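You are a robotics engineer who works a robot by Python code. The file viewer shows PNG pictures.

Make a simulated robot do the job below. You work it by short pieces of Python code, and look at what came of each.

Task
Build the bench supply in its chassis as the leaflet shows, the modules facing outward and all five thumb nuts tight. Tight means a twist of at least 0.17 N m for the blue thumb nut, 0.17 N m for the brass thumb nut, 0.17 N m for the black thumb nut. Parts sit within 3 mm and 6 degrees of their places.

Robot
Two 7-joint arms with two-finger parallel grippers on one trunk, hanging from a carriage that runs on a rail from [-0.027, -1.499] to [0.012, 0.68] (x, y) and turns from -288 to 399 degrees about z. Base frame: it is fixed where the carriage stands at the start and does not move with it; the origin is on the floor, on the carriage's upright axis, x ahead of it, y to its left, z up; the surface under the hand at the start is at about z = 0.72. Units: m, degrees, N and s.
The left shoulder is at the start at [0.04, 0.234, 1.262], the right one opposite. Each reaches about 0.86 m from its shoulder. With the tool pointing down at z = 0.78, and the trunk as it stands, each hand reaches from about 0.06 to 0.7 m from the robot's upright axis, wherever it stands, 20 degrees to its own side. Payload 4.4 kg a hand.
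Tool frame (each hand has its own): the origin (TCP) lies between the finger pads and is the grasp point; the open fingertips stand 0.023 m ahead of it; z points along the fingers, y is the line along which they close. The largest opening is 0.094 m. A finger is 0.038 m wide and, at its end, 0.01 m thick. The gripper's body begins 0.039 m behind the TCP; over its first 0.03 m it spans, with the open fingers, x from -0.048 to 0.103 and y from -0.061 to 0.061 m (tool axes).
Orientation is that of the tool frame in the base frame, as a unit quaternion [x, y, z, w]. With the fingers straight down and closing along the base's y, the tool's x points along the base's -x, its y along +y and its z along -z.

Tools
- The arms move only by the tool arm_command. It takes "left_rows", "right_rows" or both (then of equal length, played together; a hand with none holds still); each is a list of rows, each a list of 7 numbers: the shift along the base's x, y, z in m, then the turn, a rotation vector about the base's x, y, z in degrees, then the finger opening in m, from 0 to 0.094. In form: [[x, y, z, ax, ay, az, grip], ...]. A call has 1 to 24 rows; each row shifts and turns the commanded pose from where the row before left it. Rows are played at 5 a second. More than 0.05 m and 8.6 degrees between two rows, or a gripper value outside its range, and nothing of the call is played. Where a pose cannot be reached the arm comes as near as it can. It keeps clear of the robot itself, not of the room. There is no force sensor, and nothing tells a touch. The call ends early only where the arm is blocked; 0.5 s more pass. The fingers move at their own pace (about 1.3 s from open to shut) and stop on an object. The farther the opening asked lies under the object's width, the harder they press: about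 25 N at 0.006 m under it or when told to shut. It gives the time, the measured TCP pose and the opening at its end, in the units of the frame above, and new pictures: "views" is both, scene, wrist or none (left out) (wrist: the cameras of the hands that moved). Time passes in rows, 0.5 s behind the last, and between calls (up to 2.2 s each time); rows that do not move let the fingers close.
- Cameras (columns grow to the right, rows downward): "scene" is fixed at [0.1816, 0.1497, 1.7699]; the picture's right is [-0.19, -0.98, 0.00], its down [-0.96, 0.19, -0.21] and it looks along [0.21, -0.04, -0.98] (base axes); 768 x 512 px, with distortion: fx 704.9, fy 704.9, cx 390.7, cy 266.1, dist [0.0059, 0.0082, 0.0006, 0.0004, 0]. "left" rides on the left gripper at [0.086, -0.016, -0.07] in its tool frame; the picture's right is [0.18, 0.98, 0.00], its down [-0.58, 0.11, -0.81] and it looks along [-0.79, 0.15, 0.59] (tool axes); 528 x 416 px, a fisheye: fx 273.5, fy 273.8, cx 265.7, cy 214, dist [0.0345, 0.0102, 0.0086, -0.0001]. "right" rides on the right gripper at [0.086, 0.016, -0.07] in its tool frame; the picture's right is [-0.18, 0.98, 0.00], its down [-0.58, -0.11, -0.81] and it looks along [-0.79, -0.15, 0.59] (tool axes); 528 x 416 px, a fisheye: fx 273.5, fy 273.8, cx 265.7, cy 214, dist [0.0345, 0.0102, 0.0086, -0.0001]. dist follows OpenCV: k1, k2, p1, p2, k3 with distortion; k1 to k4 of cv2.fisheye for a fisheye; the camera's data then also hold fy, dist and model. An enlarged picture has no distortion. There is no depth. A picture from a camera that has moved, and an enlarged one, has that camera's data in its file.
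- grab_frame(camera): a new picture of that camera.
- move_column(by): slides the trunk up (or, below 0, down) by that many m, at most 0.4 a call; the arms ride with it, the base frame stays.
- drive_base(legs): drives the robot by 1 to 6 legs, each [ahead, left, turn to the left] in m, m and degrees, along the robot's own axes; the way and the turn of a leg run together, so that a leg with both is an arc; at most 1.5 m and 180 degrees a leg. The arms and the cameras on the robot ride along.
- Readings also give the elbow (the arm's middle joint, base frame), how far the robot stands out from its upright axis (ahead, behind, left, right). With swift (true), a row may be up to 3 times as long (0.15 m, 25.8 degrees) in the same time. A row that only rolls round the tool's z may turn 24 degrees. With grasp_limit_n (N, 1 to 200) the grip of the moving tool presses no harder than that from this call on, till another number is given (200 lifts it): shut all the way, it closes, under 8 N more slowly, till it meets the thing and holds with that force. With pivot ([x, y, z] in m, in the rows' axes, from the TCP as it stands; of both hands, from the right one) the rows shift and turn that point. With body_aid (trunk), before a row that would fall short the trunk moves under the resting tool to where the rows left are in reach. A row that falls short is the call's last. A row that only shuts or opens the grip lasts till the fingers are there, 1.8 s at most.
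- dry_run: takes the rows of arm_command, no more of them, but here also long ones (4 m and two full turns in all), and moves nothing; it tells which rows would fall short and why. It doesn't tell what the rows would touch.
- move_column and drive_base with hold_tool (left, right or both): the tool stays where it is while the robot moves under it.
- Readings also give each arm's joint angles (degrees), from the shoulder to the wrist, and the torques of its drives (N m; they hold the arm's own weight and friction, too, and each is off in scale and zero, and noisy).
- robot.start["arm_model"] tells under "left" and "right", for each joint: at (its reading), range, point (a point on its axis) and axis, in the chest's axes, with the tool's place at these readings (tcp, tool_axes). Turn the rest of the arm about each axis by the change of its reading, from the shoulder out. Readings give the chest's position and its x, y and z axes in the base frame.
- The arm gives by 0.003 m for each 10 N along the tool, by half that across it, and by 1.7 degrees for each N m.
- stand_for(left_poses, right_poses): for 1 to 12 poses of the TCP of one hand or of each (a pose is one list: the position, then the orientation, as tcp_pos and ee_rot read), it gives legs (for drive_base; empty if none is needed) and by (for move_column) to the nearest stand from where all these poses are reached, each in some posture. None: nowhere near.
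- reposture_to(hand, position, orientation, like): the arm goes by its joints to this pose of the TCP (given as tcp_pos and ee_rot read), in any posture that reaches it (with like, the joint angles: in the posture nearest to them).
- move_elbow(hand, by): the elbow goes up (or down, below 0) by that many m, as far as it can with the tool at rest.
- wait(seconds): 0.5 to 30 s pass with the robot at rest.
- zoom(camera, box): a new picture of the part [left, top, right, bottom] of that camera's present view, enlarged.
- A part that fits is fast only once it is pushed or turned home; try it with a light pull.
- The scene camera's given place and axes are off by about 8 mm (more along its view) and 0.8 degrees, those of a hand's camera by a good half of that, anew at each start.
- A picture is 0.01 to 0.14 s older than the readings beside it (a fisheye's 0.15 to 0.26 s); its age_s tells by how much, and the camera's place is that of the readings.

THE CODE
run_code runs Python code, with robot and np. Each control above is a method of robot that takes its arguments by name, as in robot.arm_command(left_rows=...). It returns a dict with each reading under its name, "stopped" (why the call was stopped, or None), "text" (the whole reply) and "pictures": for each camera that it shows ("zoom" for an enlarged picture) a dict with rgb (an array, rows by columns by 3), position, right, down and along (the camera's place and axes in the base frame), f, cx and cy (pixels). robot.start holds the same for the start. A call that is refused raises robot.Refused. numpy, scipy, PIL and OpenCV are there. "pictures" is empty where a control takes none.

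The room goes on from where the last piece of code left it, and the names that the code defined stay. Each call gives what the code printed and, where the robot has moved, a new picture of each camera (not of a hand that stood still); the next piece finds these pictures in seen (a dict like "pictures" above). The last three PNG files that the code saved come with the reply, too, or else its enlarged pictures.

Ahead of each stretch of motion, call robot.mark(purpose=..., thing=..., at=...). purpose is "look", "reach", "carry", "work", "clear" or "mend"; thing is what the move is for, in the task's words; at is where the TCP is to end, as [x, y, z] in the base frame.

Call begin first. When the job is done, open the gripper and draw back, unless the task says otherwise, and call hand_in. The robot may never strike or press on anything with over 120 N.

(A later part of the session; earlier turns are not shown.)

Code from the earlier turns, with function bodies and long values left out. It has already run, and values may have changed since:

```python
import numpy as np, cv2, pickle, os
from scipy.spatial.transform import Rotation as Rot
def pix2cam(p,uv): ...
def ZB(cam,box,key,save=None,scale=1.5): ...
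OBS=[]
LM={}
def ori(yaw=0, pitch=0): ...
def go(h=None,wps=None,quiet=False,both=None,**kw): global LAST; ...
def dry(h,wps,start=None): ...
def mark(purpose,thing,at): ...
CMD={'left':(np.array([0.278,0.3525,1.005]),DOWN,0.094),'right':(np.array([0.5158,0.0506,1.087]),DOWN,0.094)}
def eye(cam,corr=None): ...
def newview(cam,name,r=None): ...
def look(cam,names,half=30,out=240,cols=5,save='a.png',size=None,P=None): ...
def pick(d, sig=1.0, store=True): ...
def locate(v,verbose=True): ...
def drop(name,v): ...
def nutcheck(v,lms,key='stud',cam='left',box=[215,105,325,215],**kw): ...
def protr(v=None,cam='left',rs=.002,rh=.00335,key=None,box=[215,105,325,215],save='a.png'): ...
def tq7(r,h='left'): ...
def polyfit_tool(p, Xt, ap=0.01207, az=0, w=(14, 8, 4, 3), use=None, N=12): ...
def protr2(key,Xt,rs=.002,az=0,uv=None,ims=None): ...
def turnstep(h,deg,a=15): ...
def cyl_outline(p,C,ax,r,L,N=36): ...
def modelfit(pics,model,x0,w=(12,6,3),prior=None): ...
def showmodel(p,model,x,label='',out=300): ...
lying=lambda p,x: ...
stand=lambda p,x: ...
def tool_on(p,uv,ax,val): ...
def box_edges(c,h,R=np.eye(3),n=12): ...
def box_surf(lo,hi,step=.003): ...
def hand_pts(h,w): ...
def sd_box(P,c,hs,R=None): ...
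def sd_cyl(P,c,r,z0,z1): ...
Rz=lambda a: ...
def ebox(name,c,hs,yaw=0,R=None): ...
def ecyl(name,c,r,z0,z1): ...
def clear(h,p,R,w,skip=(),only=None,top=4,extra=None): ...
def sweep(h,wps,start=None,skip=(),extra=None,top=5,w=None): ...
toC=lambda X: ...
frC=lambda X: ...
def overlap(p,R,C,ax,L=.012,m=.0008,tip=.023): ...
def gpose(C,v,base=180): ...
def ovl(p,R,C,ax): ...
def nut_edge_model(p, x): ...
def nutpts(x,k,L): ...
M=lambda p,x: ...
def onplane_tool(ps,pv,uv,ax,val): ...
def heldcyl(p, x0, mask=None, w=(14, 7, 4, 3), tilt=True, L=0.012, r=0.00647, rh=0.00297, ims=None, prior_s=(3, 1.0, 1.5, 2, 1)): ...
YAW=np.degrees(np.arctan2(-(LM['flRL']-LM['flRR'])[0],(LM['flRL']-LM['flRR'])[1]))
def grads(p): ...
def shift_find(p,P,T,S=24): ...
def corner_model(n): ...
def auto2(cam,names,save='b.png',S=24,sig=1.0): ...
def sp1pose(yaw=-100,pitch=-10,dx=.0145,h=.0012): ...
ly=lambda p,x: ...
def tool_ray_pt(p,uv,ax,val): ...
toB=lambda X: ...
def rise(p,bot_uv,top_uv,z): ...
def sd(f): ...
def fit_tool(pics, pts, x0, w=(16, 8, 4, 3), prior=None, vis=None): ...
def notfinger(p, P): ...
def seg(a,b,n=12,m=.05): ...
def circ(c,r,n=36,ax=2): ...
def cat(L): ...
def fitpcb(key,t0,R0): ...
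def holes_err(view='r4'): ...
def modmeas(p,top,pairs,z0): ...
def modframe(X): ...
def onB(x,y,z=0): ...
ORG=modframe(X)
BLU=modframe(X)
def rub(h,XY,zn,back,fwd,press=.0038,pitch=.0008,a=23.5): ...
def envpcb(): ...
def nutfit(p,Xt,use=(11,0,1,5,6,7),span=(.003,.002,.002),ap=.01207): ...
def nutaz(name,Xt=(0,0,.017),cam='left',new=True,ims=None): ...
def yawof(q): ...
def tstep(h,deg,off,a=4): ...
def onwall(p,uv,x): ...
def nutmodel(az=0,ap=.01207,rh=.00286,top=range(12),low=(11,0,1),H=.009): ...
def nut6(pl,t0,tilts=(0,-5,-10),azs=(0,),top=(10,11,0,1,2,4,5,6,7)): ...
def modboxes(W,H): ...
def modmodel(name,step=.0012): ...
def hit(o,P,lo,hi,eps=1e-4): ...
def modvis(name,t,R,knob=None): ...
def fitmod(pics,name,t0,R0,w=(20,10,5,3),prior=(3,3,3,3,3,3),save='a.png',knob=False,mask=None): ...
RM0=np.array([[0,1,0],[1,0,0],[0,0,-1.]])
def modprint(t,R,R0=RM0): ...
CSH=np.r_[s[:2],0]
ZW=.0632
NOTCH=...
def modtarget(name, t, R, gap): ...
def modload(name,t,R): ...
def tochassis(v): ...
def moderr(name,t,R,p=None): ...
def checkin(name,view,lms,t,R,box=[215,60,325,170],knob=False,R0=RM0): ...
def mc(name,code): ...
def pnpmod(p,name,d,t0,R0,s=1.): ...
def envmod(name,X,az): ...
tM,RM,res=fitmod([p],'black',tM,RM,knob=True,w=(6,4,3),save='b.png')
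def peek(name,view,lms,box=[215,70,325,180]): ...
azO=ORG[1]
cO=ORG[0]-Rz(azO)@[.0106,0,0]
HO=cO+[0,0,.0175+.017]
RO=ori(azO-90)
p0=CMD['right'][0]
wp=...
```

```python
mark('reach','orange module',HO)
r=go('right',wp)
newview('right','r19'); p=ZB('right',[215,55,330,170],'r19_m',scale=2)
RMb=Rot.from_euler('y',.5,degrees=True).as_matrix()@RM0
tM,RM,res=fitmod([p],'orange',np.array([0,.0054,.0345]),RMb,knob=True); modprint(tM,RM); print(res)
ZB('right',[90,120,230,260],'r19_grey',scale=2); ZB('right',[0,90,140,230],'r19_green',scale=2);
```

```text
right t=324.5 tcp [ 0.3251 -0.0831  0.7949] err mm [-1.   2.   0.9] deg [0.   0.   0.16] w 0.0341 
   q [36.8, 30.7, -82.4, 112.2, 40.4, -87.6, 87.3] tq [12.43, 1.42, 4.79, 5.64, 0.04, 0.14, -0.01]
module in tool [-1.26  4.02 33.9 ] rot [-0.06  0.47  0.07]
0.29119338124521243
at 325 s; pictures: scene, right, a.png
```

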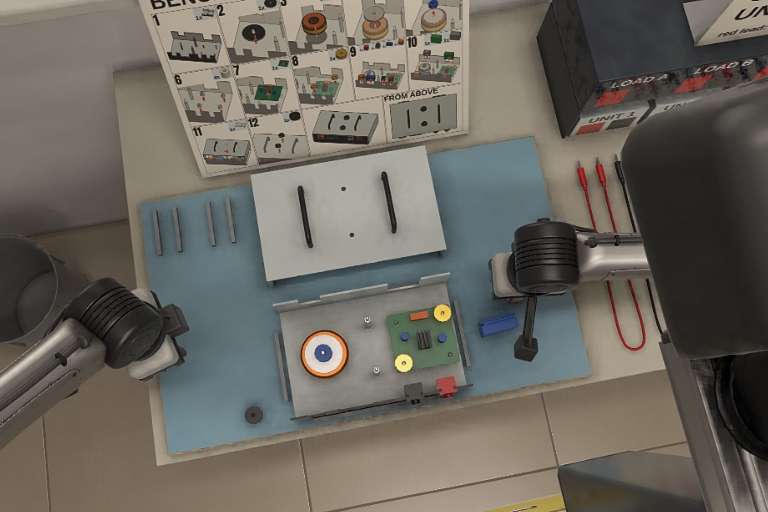

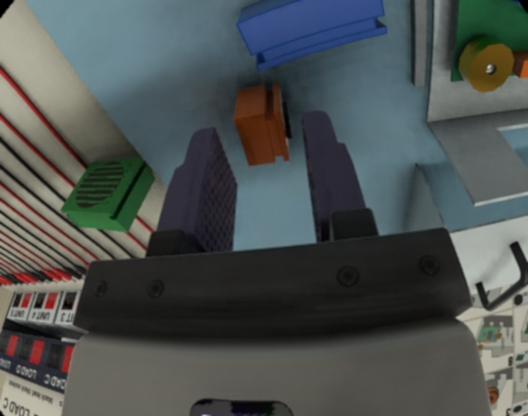

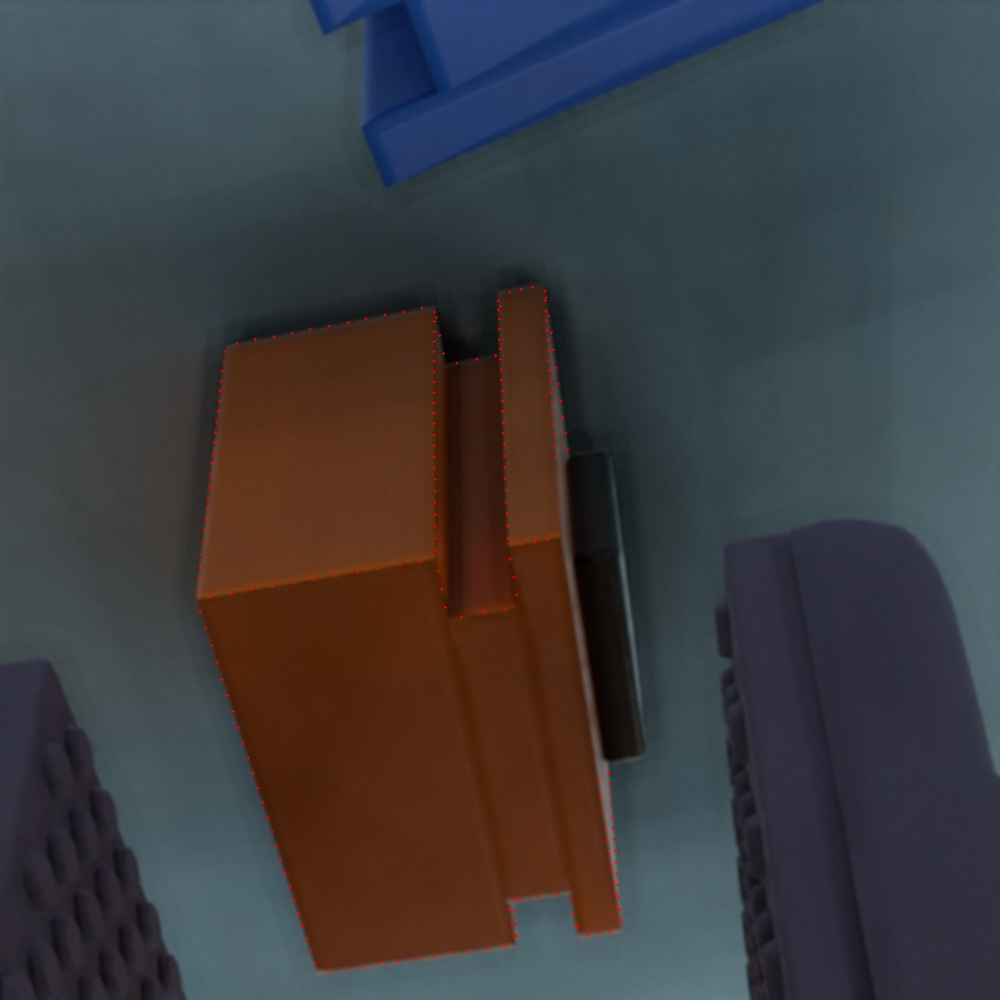

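```python
def onmod(p,uv,t,R,ax,val):
    e,Re=eye(p['cam']); o=(e-t)@R; d=pix2cam(p,np.array(uv,float))@Re.T@R; return (o+d*((val-o[ax])/d[:,ax])[:,None])*1000
for hw in (.007,.008,.009): print(hw,onmod(p,np.array([(567,458),(577,560)])*1.056,tM,RM,1,hw)[:,2].round(1),onmod(p,np.array([(605,761)])*1.056,tM,RM,1,-hw)[:,2].round(1))
```

```text
0.007 [-21.1  -9.7] [-7.7]
0.008 [-19.5  -8.2] [-9.]
0.009 [-17.8  -6.7] [-10.2]
at 325 s; pictures: none, as the robot has not moved
```

```python
pR,RR_,_=CMD['right']; tR=pR+RR_.apply([-.0011,-.0013,.0162])
mark('reach','orange module',tR)
r=go('right',[dict(p=tR,n=2),dict(n=1),dict(g=.010,n=1)]); assert .019<r['right_width']<.022
newview('right','r20'); p=ZB('right',[210,65,330,185],'r20_m',scale=2)
tM,RM,res=fitmod([p],'orange',np.array([0,.0053,.0175]),RMb,knob=True,w=(20,10,5,3),save='c.png'); modprint(tM,RM); print(res)
assert res<.5 and abs(tM[0])<.002
HRot=ori(YAW+90); HP=frC([*NOTCH['orange'],ZW+.028+.0035])+CSH-HRot.apply(tM+[.0002,0,0])+[0,-.0008,0]
p0=CMD['right'][0]
wp=[dict(d=[0,0,.035],n=1),dict(p=[p0[0]-.008,p0[1]+.015,.85],R=ori(0),n=1),dict(p=[.25,.03,.873],R=ori(38)),dict(p=[.222,.13,.875],R=ori(64)),dict(p=[HP[0]+.001,HP[1]-.015,.869],R=ori(86)),dict(p=HP+[0,0,.012],R=HRot,n=1),dict(p=HP,n=1),dict(n=2)]
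sweep('right',wp,extra=modload('orange',tM,RM),w=.0203,skip=('table','mat','wood','m_orange'),top=5); dry('right',wp)
```

```text
right t=326.0 tcp [ 0.3279 -0.0842  0.7791] err mm [0.8 2.3 1.3] deg [ 0.11 -0.01  0.16] w 0.0202 
   q [35.9, 30.3, -82.8, 109.5, 39.4, -85.4, 86.0] tq [12.52, 1.26, 5.2, 5.92, 0.14, 0.1, -0.02]
module in tool [ 1.59  5.37 17.08] rot [-0.32  0.58  0.03]
0.2711207572650942
[(4.9, 'load', 'front', 15), (19.2, 'load', 'm_blue', 0), (20.4, 'load', 'post2', 10), (21.2, 'finger', 'm_blue', 0), (26.4, 'finger', 'front', 15)] rows 18
every row is in reach
at 326 s; pictures: scene, right, c.png
```

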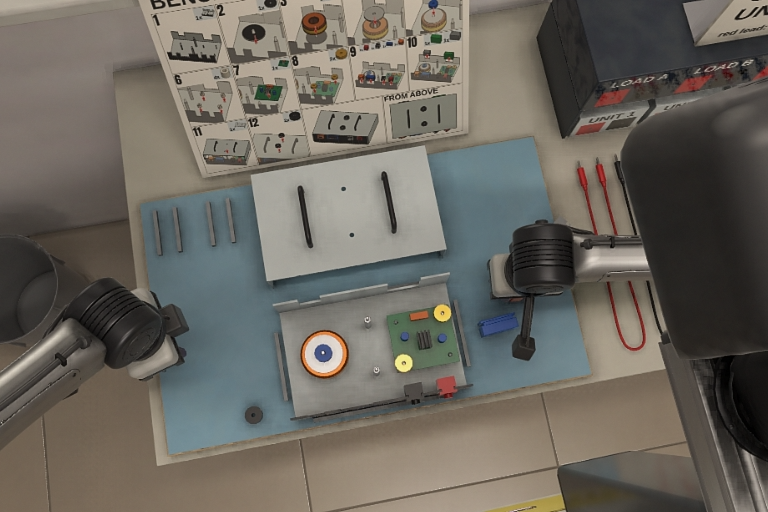

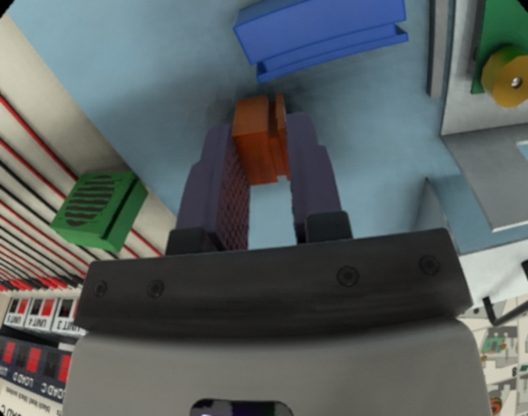

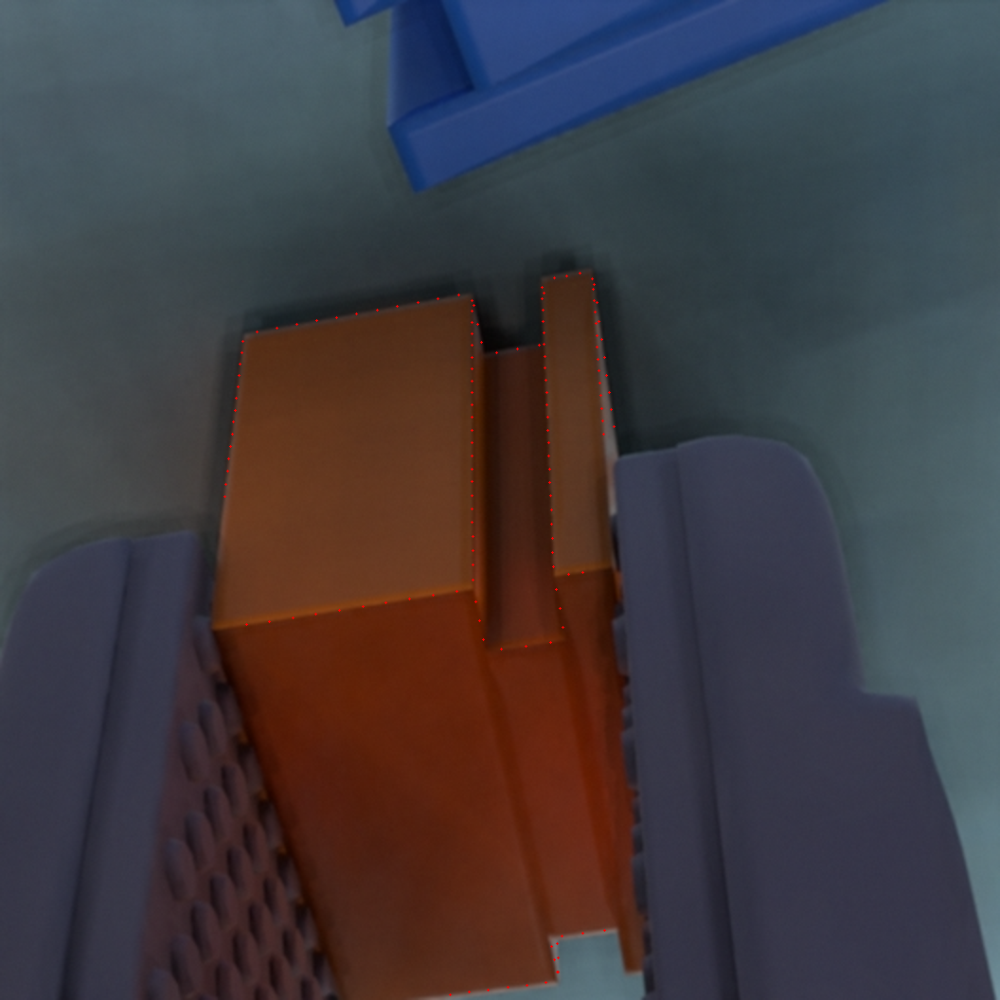

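```python
mark('carry','orange module',HP)
r=go('right',wp)
newview('right','r21'); tochassis('r21'); p=ZB('right',[210,65,330,185],'r21_m',scale=2)
tM,RM,res=fitmod([p],'orange',tM,RM,knob=True,w=(6,4,3),save='b.png'); modprint(tM,RM); print(res)
for k,(x,y) in {'orRi':(-.0769,.0782),'buLi':(-.0769,.0571),'buRi':(-.0769,.0121),'orLi':(-.0769,.1014),'bkLi':(-.0769,-.0363)}.items():
    LM[k]=frC([x,y,ZW]); OBS[:]=[o for o in OBS if o[0]!=k]
res=look('right',['orRi','buLi','gyRi','gyLi','wRLi','flRL','stud','flFL'],half=36,out=300,cols=4)
```

```text
right t=329.8 tcp [0.212  0.2275 0.8453] err mm [-0.1  0.6  0. ] deg [ 0.16 -0.   -0.04] w 0.0201 
   q [50.6, -18.7, -104.4, 86.2, 53.1, -87.9, 21.5] tq [12.0, -9.73, 6.55, 4.92, 0.15, -0.11, 0.03]
module in tool [ 1.47  5.33 17.14] rot [-0.3   0.12 -0.07]
0.2829498274069475
at 330 s; pictures: scene, right, b.png, a.png
```

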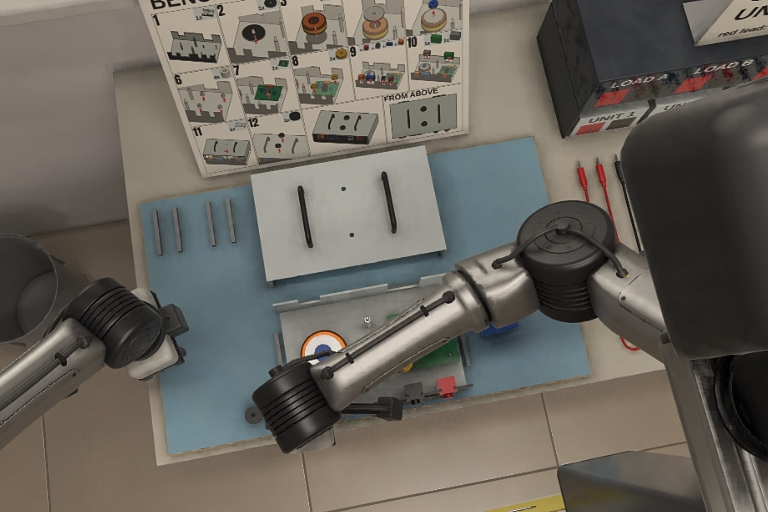

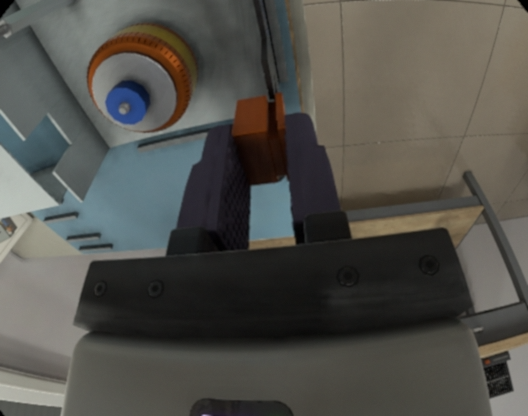

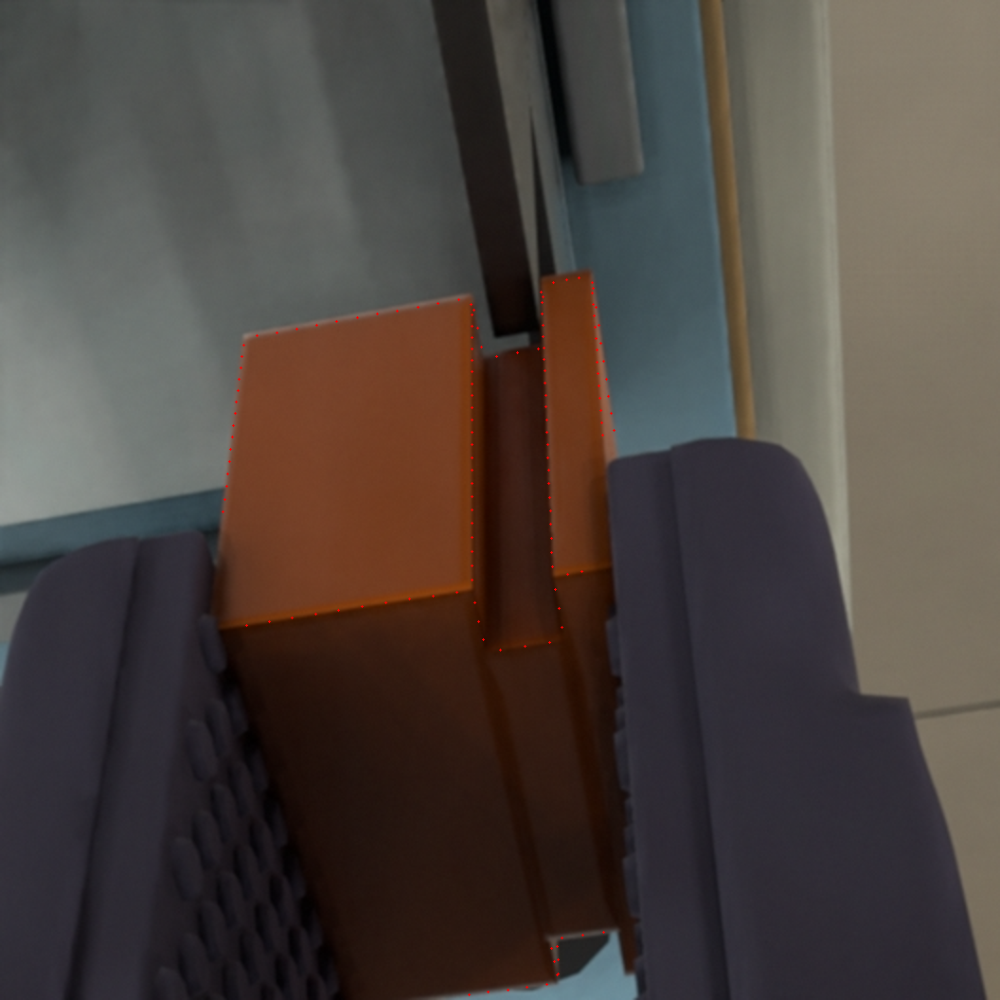

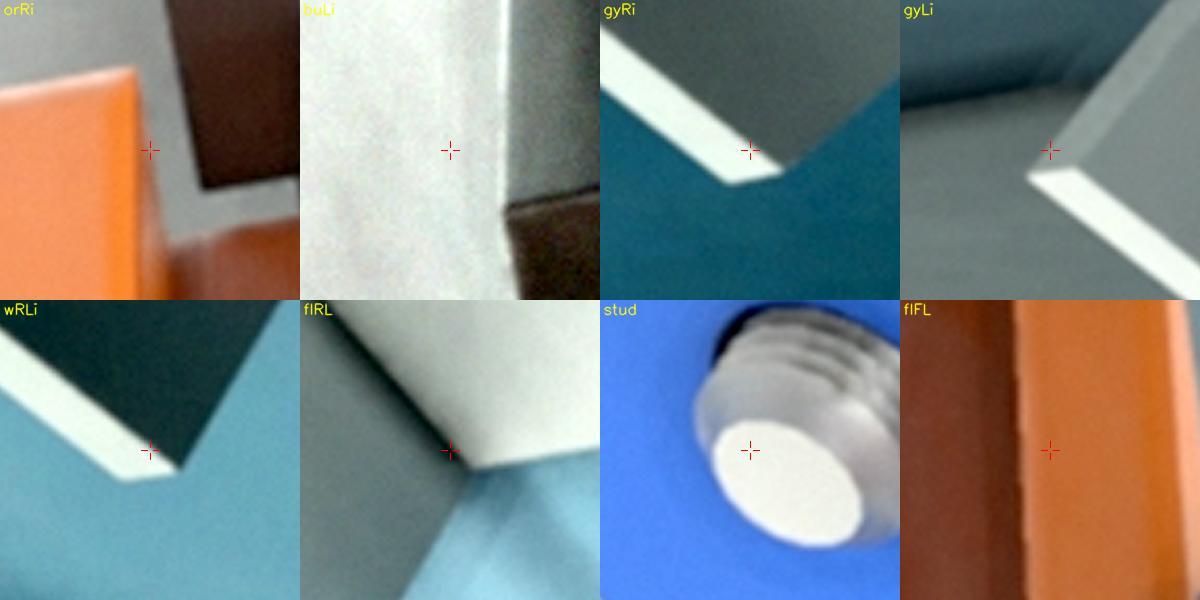

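```python
pick({'orRi':(201,192),'buLi':(504,208),'gyRi':(787,172),'gyLi':(1077,166),'wRLi':(181,472),'flRL':(471,470),'stud':(787,484)})
locate('r21'); e,yw,rl=moderr('orange',tM,RM)
```

```text
locate r21 [ 0.8397 -0.8506 -0.4637] [ 0.0454 -0.0133 -0.0163] res [0.7 1.5 0.3 0.4 0.2 0.7 0.7]
orange bottom-notch [-0.06 -0.6   1.98] yaw 0.04 roll -0.09 top [ 0.09 -0.56 29.98]
at 330 s; pictures: none, as the robot has not moved
```

```python
r=go('right',[dict(d=[0,.00055,-.0007],n=1),dict(d=[0,0,-.005],n=2),dict(n=1)])
peek('orange','r22',['gyRi','gyLi','wRLi','stud','buLi'],box=[210,65,330,185]);
```

```text
right t=330.9 tcp [0.2123 0.2296 0.8395] err mm [ 0.2  2.2 -0.1] deg [ 0.    0.   -0.04] w 0.0201 
   q [50.1, -18.8, -104.8, 85.2, 52.8, -87.3, 21.1] tq [11.42, -9.71, 6.39, 4.6, 0.05, 0.14, 0.03]
locate r22 [-0.2758 -1.2053 -0.5036] [ 0.0508  0.0219 -0.0142] res [0.2 0.2 0.3 1.  1.3]
orange bottom-notch [ 0.06  0.4  -3.24] yaw 0.06 roll -0.09 top [ 0.2   0.44 24.76]
at 331 s; pictures: scene, right, a.png
```

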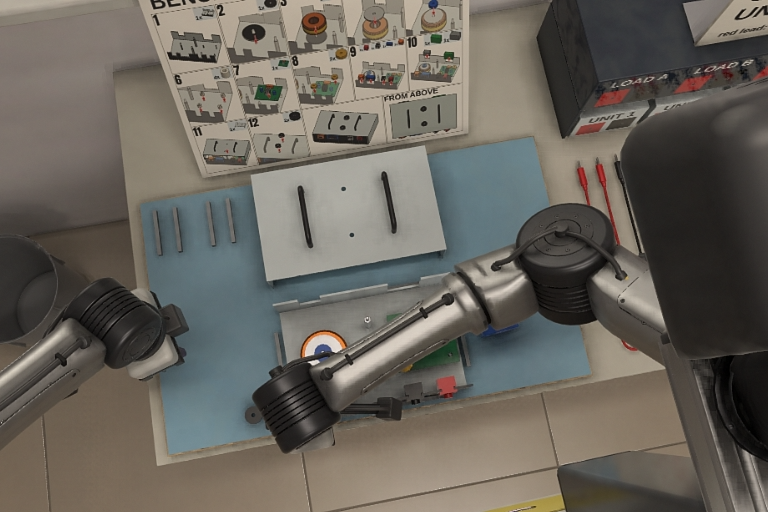

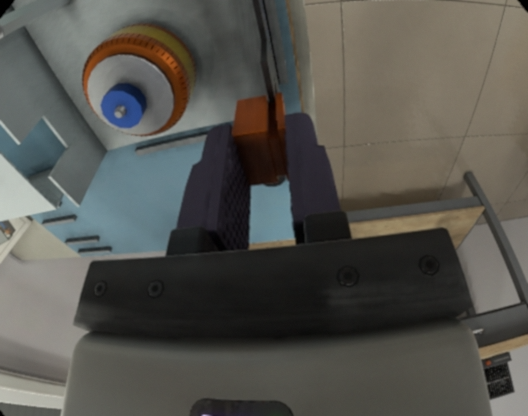

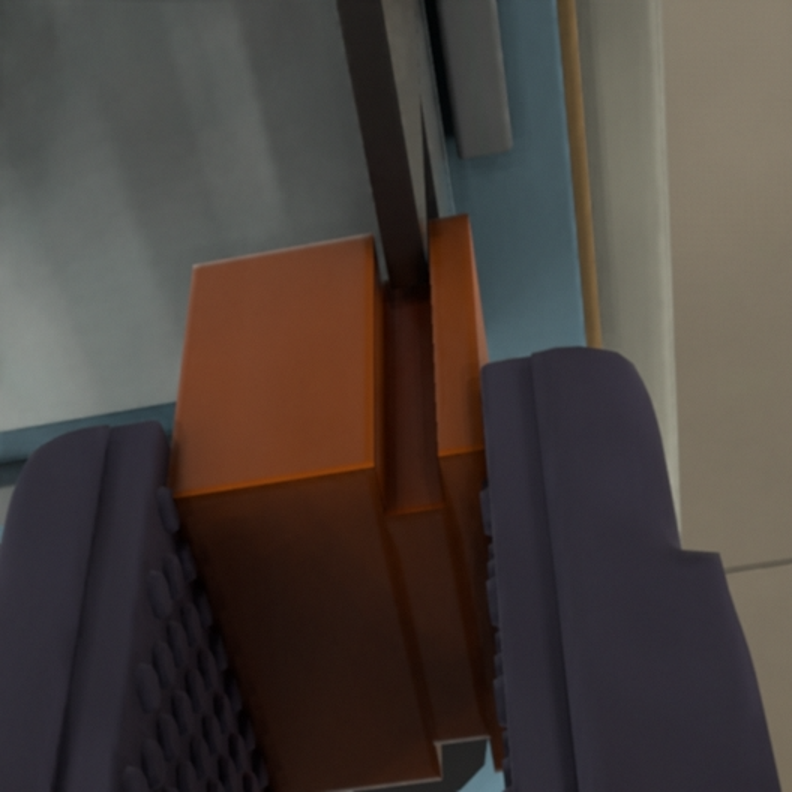

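```python
r=go('right',[dict(d=[-.0001,-.0004,-.022],n=4),dict(d=[0,0,-.0058],n=2),dict(n=1)])
peek('orange','r23',['gyRi','gyLi','wRLi','stud','buLi'],box=[210,65,330,185]);
envmod('orange',frC([*NOTCH['orange'],ZW]),YAW+180)
azU=BLU[1]; cU=BLU[0]-Rz(azU)@[.0106,0,0]; HU=cU+[0,0,.016+.018]; RU=ori(azU+90)
p0=CMD['right'][0]
wp=[dict(g=.030,n=1),dict(d=[0,0,.028],n=1),dict(p=[p0[0]+.003,p0[1]-.03,.857],g=.034,n=1),dict(p=[.235,.08,.86],R=ori(91)),dict(p=[HU[0]-.005,HU[1]+.02,.84],R=ori(93)),dict(p=HU+[0,0,.022],R=RU,n=1),dict(p=HU,n=1),dict(n=2)]
sweep('right',wp,top=6,skip=('m_orange',)); print(HU)
dry('right',wp+[dict(p=[.25,.05,.87],R=ori(180)),dict(p=[.2105,.171,.85],R=ori(268.9)),dict(d=[0,0,-.04])])
```

```text
right t=332.4 tcp [0.213  0.2277 0.8146] err mm [1.  0.7 2.8] deg [ 0.    0.16 -0.04] w 0.0201 
   q [48.2, -18.7, -106.4, 81.9, 51.4, -84.5, 19.5] tq [10.95, -8.44, 5.24, 3.51, 0.02, 0.12, 0.01]
locate r23 [-0.3425 -1.1909 -0.5102] [ 0.0344 -0.0049 -0.0091] res [0.4 0.4 0.6 1.1 0.8]
orange bottom-notch [ -0.33  -0.46 -28.47] yaw 0.1 roll -0.13 top [-0.09 -0.4  -0.47]
[(8.5, 'finger', 'front', 0), (11.9, 'finger', 'm_blue', 10), (22.2, 'finger', 'toroid', 0), (23.0, 'finger', 'post2', 3), (30.5, 'finger', 'm_red', 7), (36.0, 'finger', 'm_black', 6)] rows 13
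[ 0.2801 -0.0503  0.7933]
every row is in reach
at 332 s; pictures: scene, right, a.png
```

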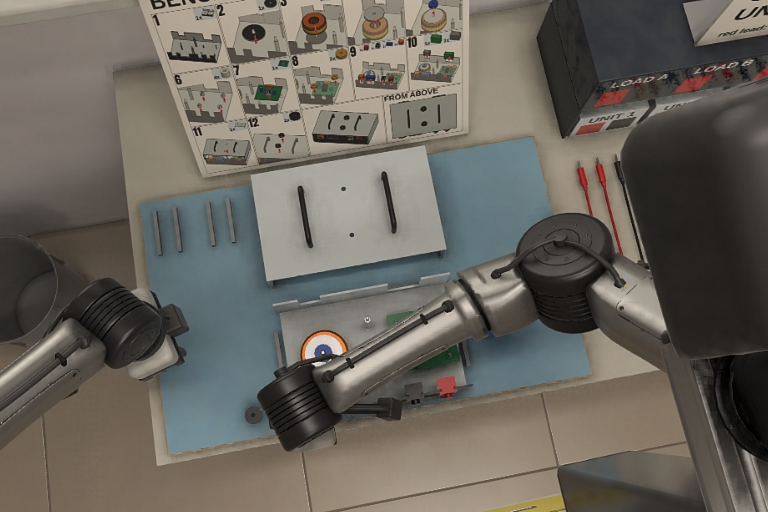

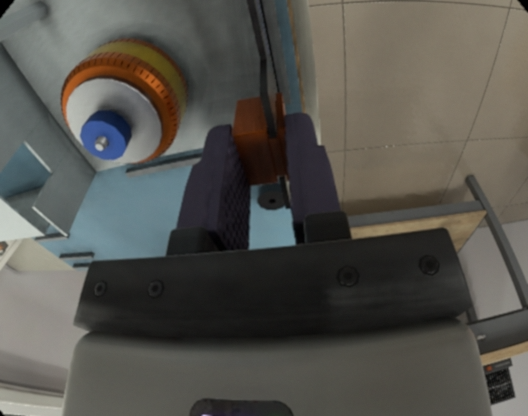

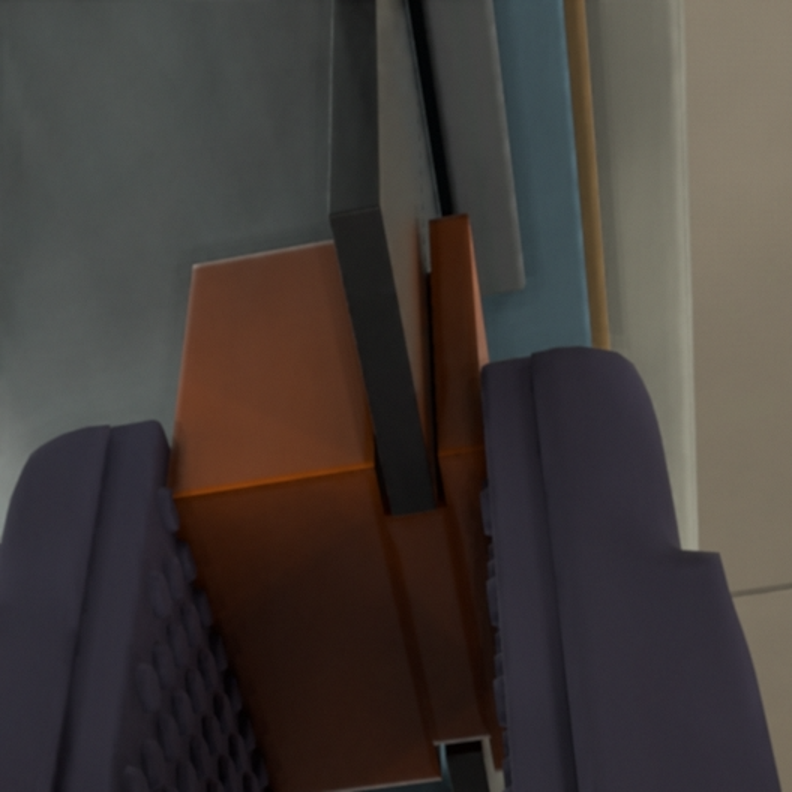

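```python
mark('reach','blue module',HU)
r=go('right',wp)
RM1=np.array([[0,-1,0],[-1,0,0],[0,0,-1.]]); RM1b=Rot.from_euler('y',.4,degrees=True).as_matrix()@RM1
newview('right','r24'); p=ZB('right',[195,40,335,180],'r24_m',scale=2)
tM,RM,res=fitmod([p],'blue',np.array([0,-.0055,.034]),RM1b,w=(25,12,6,3)); modprint(tM,RM,RM1); print(res)
```

```text
right t=335.6 tcp [ 0.2798 -0.0529  0.7925] err mm [-0.3 -2.6 -0.8] deg [ 0.08 -0.08 -0.05] w 0.0342 
   q [55.9, 23.9, -110.8, 115.1, 45.6, -76.0, 9.5] tq [14.57, -0.45, 5.59, 5.26, 0.13, -0.03, 0.08]
module in tool [-1.04 -5.6  32.22] rot [-0.08  0.48  0.16]
0.21572475469044636
at 336 s; pictures: scene, right, a.png
```

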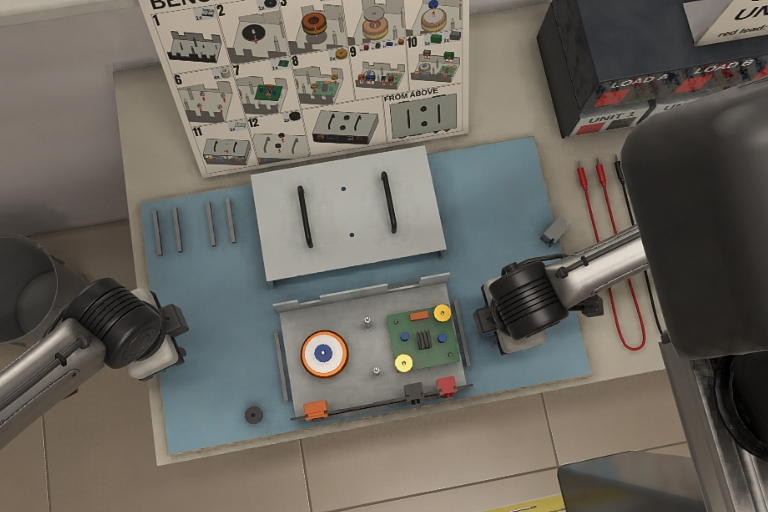

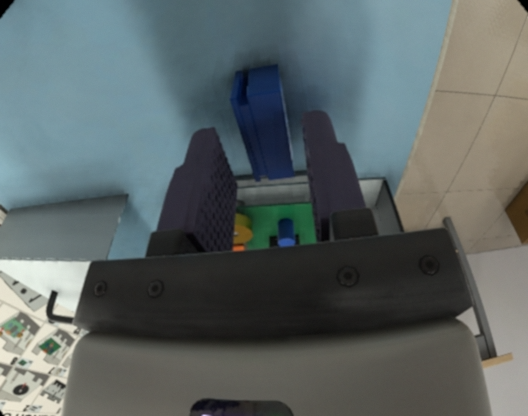

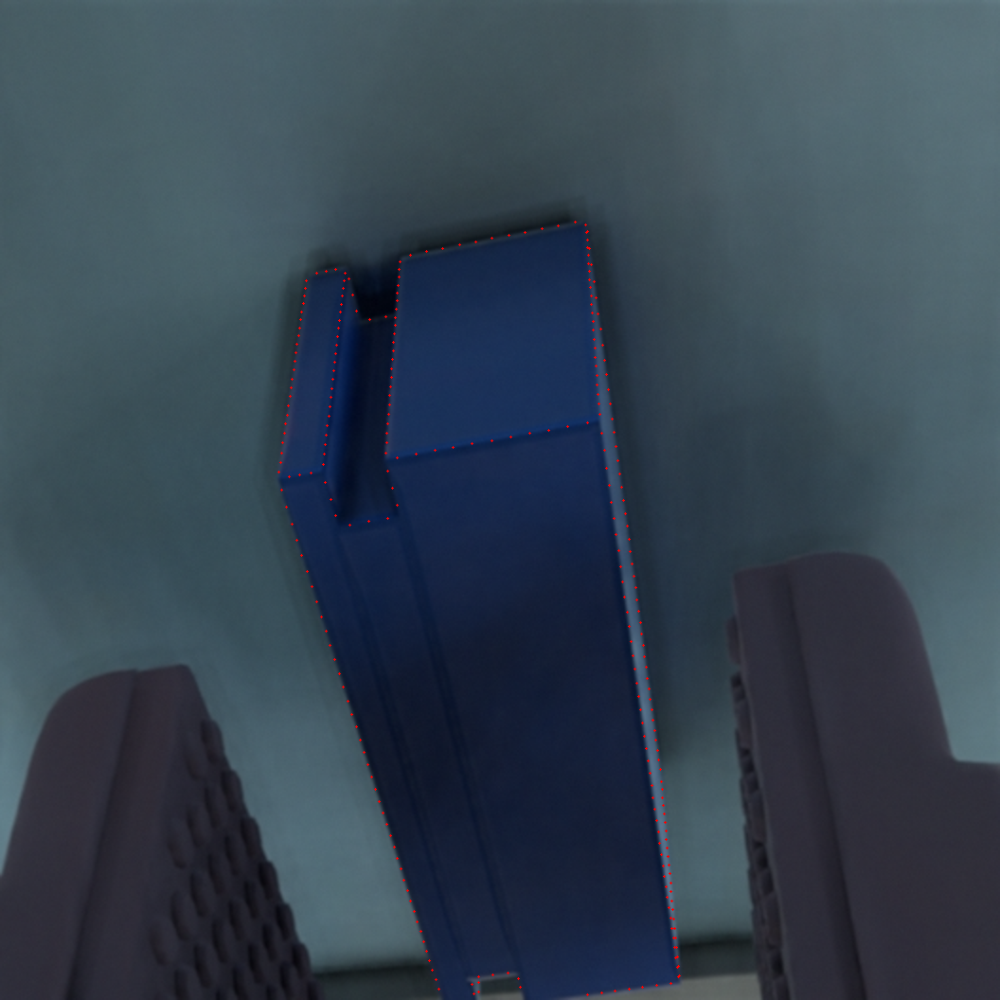

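```python
pR,RR_,_=CMD['right']; tR=pR+RR_.apply([-.0004,-.0002,.0172])
mark('reach','blue module',tR)
r=go('right',[dict(p=tR,n=2),dict(n=1),dict(g=.010,n=1)]); assert .019<r['right_width']<.0225
newview('right','r25'); p=ZB('right',[190,45,340,195],'r25_m',scale=2)
tM,RM,res=fitmod([p],'blue',np.array([0,-.0056,.015]),RM1b,w=(25,12,6,3),save='c.png'); modprint(tM,RM,RM1); print(res)
assert res<.5 and abs(tM[0])<.003
HRot=ori(YAW+270); HP=frC([*NOTCH['blue'],ZW+.028+.004])+CSH-HRot.apply(tM+[.0002,0,0])+[0,-.0005,0]
p0=CMD['right'][0]
wp=[dict(d=[0,0,.035],n=1),dict(p=[p0[0]-.004,p0[1]+.008,.85],R=ori(101),n=1),dict(p=[.245,.02,.874],R=ori(165)),dict(p=[.22,.11,.876],R=ori(229)),dict(p=[HP[0],HP[1]-.008,.868],R=ori(264)),dict(p=HP+[0,0,.012],R=HRot,n=1),dict(p=HP,n=1),dict(n=2)]
sweep('right',wp,extra=modload('blue',tM,RM),w=.0203,skip=('table','mat','wood','m_blue'),top=5); dry('right',wp)
```

```text
right t=337.1 tcp [ 0.2814 -0.049   0.7769] err mm [1.1 0.9 0.8] deg [ 0.08 -0.08  0.12] w 0.02 
   q [54.6, 23.2, -111.3, 112.2, 44.5, -74.4, 8.6] tq [14.12, -0.35, 6.01, 5.13, 0.18, 0.03, 0.01]
module in tool [-0.14 -5.75 14.9 ] rot [-0.39  0.53  0.14]
0.2575770956133232
[(5.3, 'load', 'front', 24), (15.7, 'load', 'm_orange', 24), (21.2, 'load', 'post2', 18), (21.6, 'finger', 'post2', 24), (22.5, 'load', 'post2b', 24)] rows 27
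every row is in reach
at 337 s; pictures: scene, right, c.png
```

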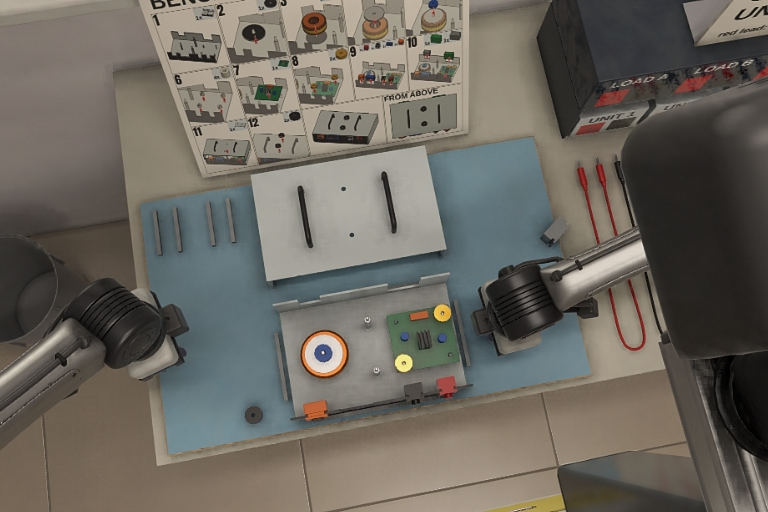

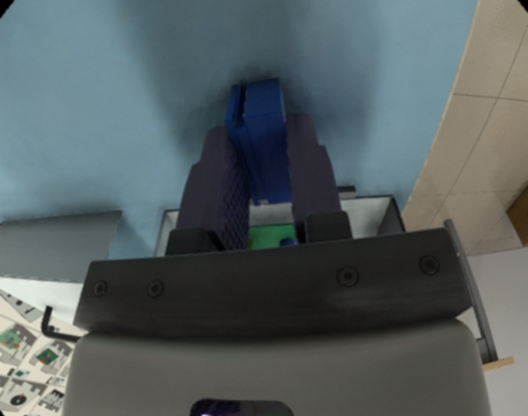

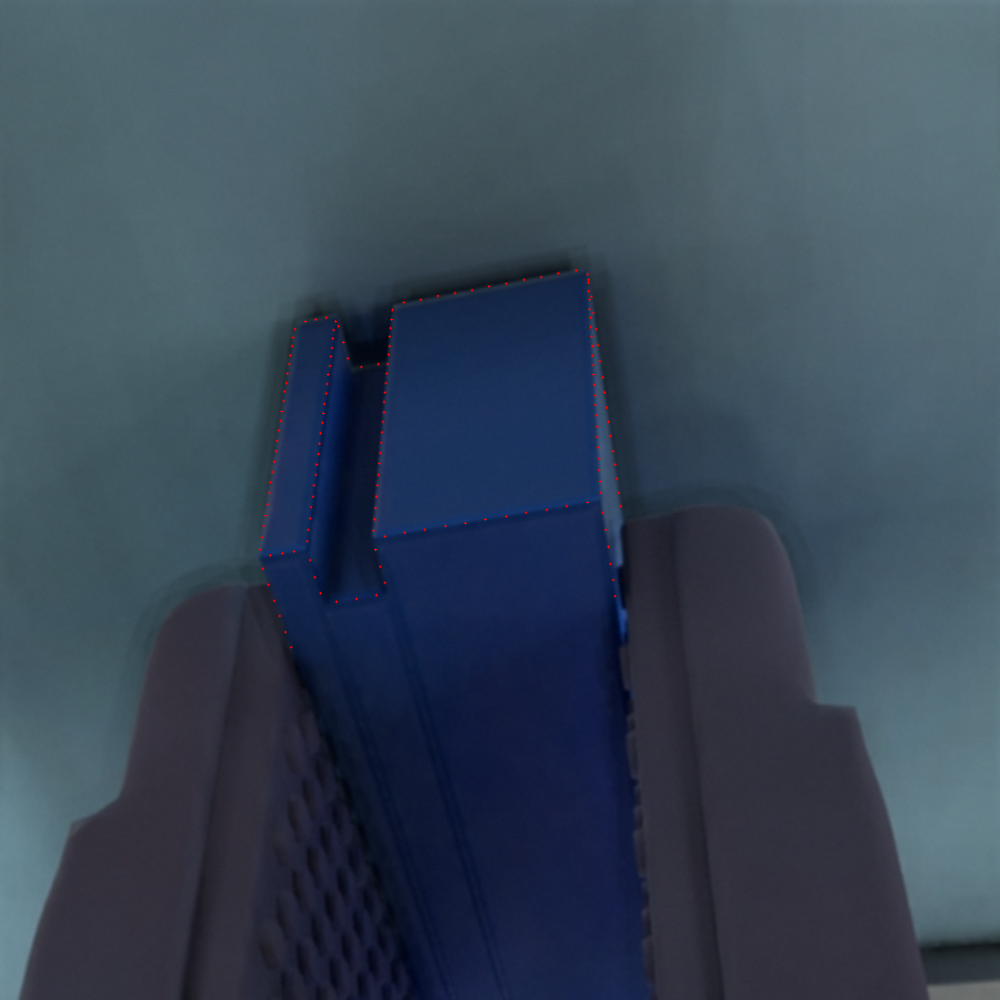

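```python
wp=[dict(d=[0,0,.035],n=1),dict(p=[p0[0]-.004,p0[1]+.008,.85],R=ori(101.8),n=1),dict(p=[.245,.02,.874],R=ori(168.6),n=8),dict(p=[.22,.11,.876],R=ori(227.1),n=7),dict(p=[HP[0],HP[1]-.008,.868],R=ori(260.5),n=4),dict(p=HP+[0,0,.012],R=HRot,n=1),dict(p=HP,n=1),dict(n=1)]
mark('carry','blue module',HP)
r=go('right',wp)
newview('right','r26'); tochassis('r26'); p=ZB('right',[190,45,340,195],'r26_m',scale=2)
tM,RM,res=fitmod([p],'blue',tM,RM,w=(6,4,3),save='b.png'); modprint(tM,RM,RM1); print(res)
res=look('right',['buLi','orRi','stud','gyRi','post1','gnLi','s_rl','bRL'],half=36,out=300,cols=4)
```

```text
right t=342.1 tcp [0.2125 0.1707 0.8433] err mm [ 1.1  0.5 -0.3] deg [ 0.08  0.08 -0.12] w 0.0199 
   q [67.0, -16.3, -118.0, 97.7, 64.2, -73.4, -145.5] tq [14.18, -4.98, 7.67, 3.29, 0.04, 0.0, 0.04]
module in tool [-0.2  -5.71 14.78] rot [-0.37  0.11  0.01]
0.3500009196973589
at 342 s; pictures: scene, right, b.png, a.png
```

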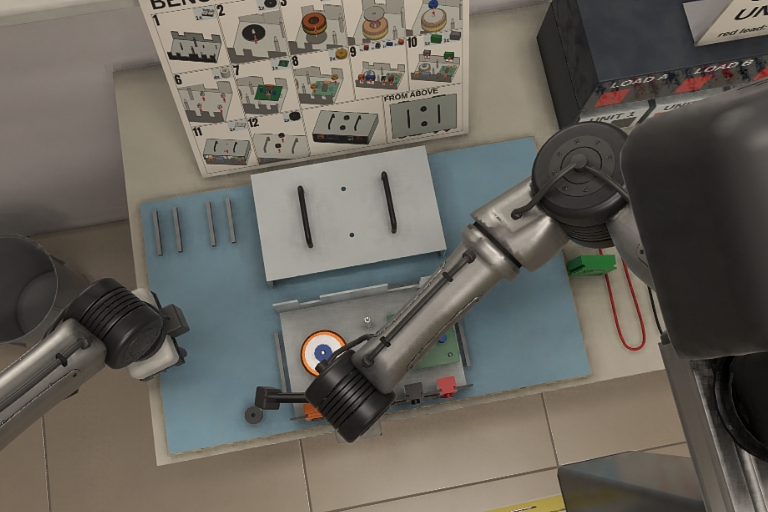

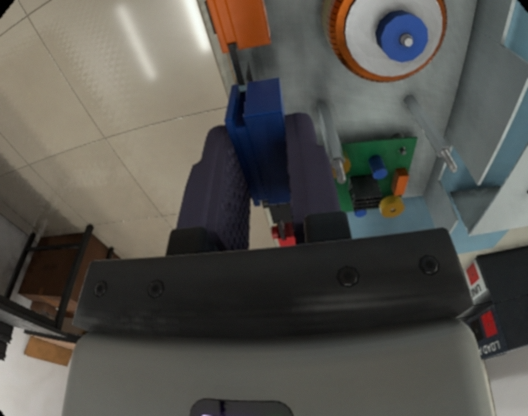

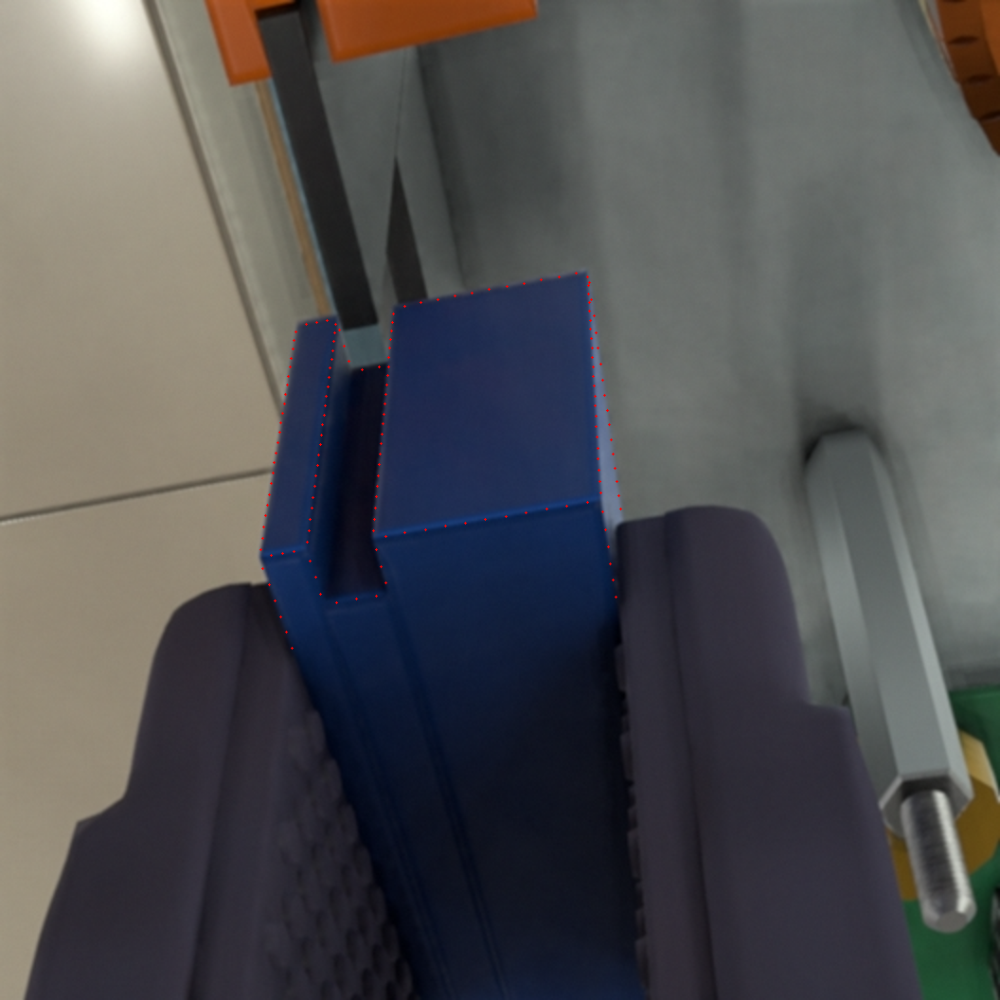

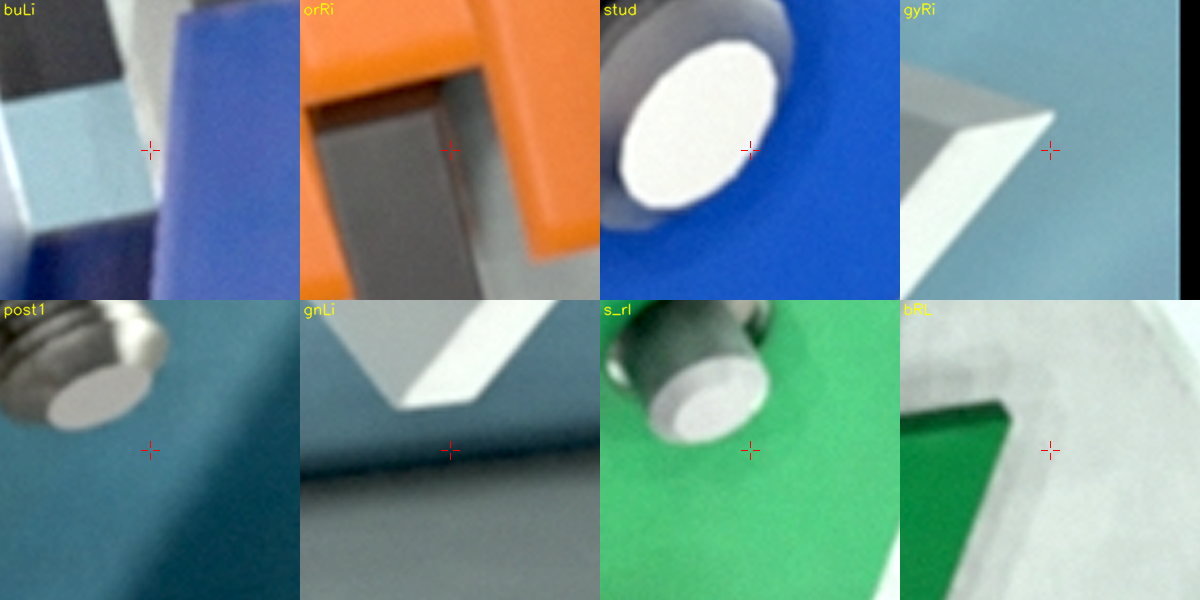

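```python
pick({'buLi':(126,79),'orRi':(433,110),'stud':(699,125),'gyRi':(957,131),'post1':(99,398),'gnLi':(397,410),'s_rl':(713,410),'bRL':(1013,418)})
locate('r26'); e,yw,rl=moderr('blue',tM,RM)
```

```text
locate r26 [ 0.3665 -0.1359  2.2532] [-0.0334  0.0897  0.0142] res [1.5 0.8 0.6 0.9 0.4 0.5 0.1 0.6]
blue bottom-notch [1.58 0.23 5.44] yaw -0.1 roll 0.24 top [ 1.42  0.11 33.44]
at 342 s; pictures: none, as the robot has not moved
```

```python
r=go('right',[dict(d=[-.0014,-.0003,-.003],n=1),dict(d=[0,0,-.0055],n=2),dict(n=1)])
peek('blue','r27',['orRi','stud','post1','gnLi','s_rl'],box=[190,45,340,195]);
```

```text
right t=343.1 tcp [0.211  0.1713 0.8352] err mm [1.  1.4 0.1] deg [ 0.24  0.08 -0.2 ] w 0.0199 
   q [66.1, -16.4, -118.8, 96.9, 63.5, -72.8, -145.5] tq [13.64, -5.83, 7.07, 2.84, 0.03, 0.15, 0.06]
locate r27 [ 0.0151 -0.2226  1.1702] [ 0.004   0.1204 -0.0992] res [3.  2.  0.5 0.6 0.8]
blue bottom-notch [-0.77 -0.57 -3.46] yaw -0.08 roll 0.42 top [-0.9  -0.78 24.54]
at 343 s; pictures: scene, right, a.png
```

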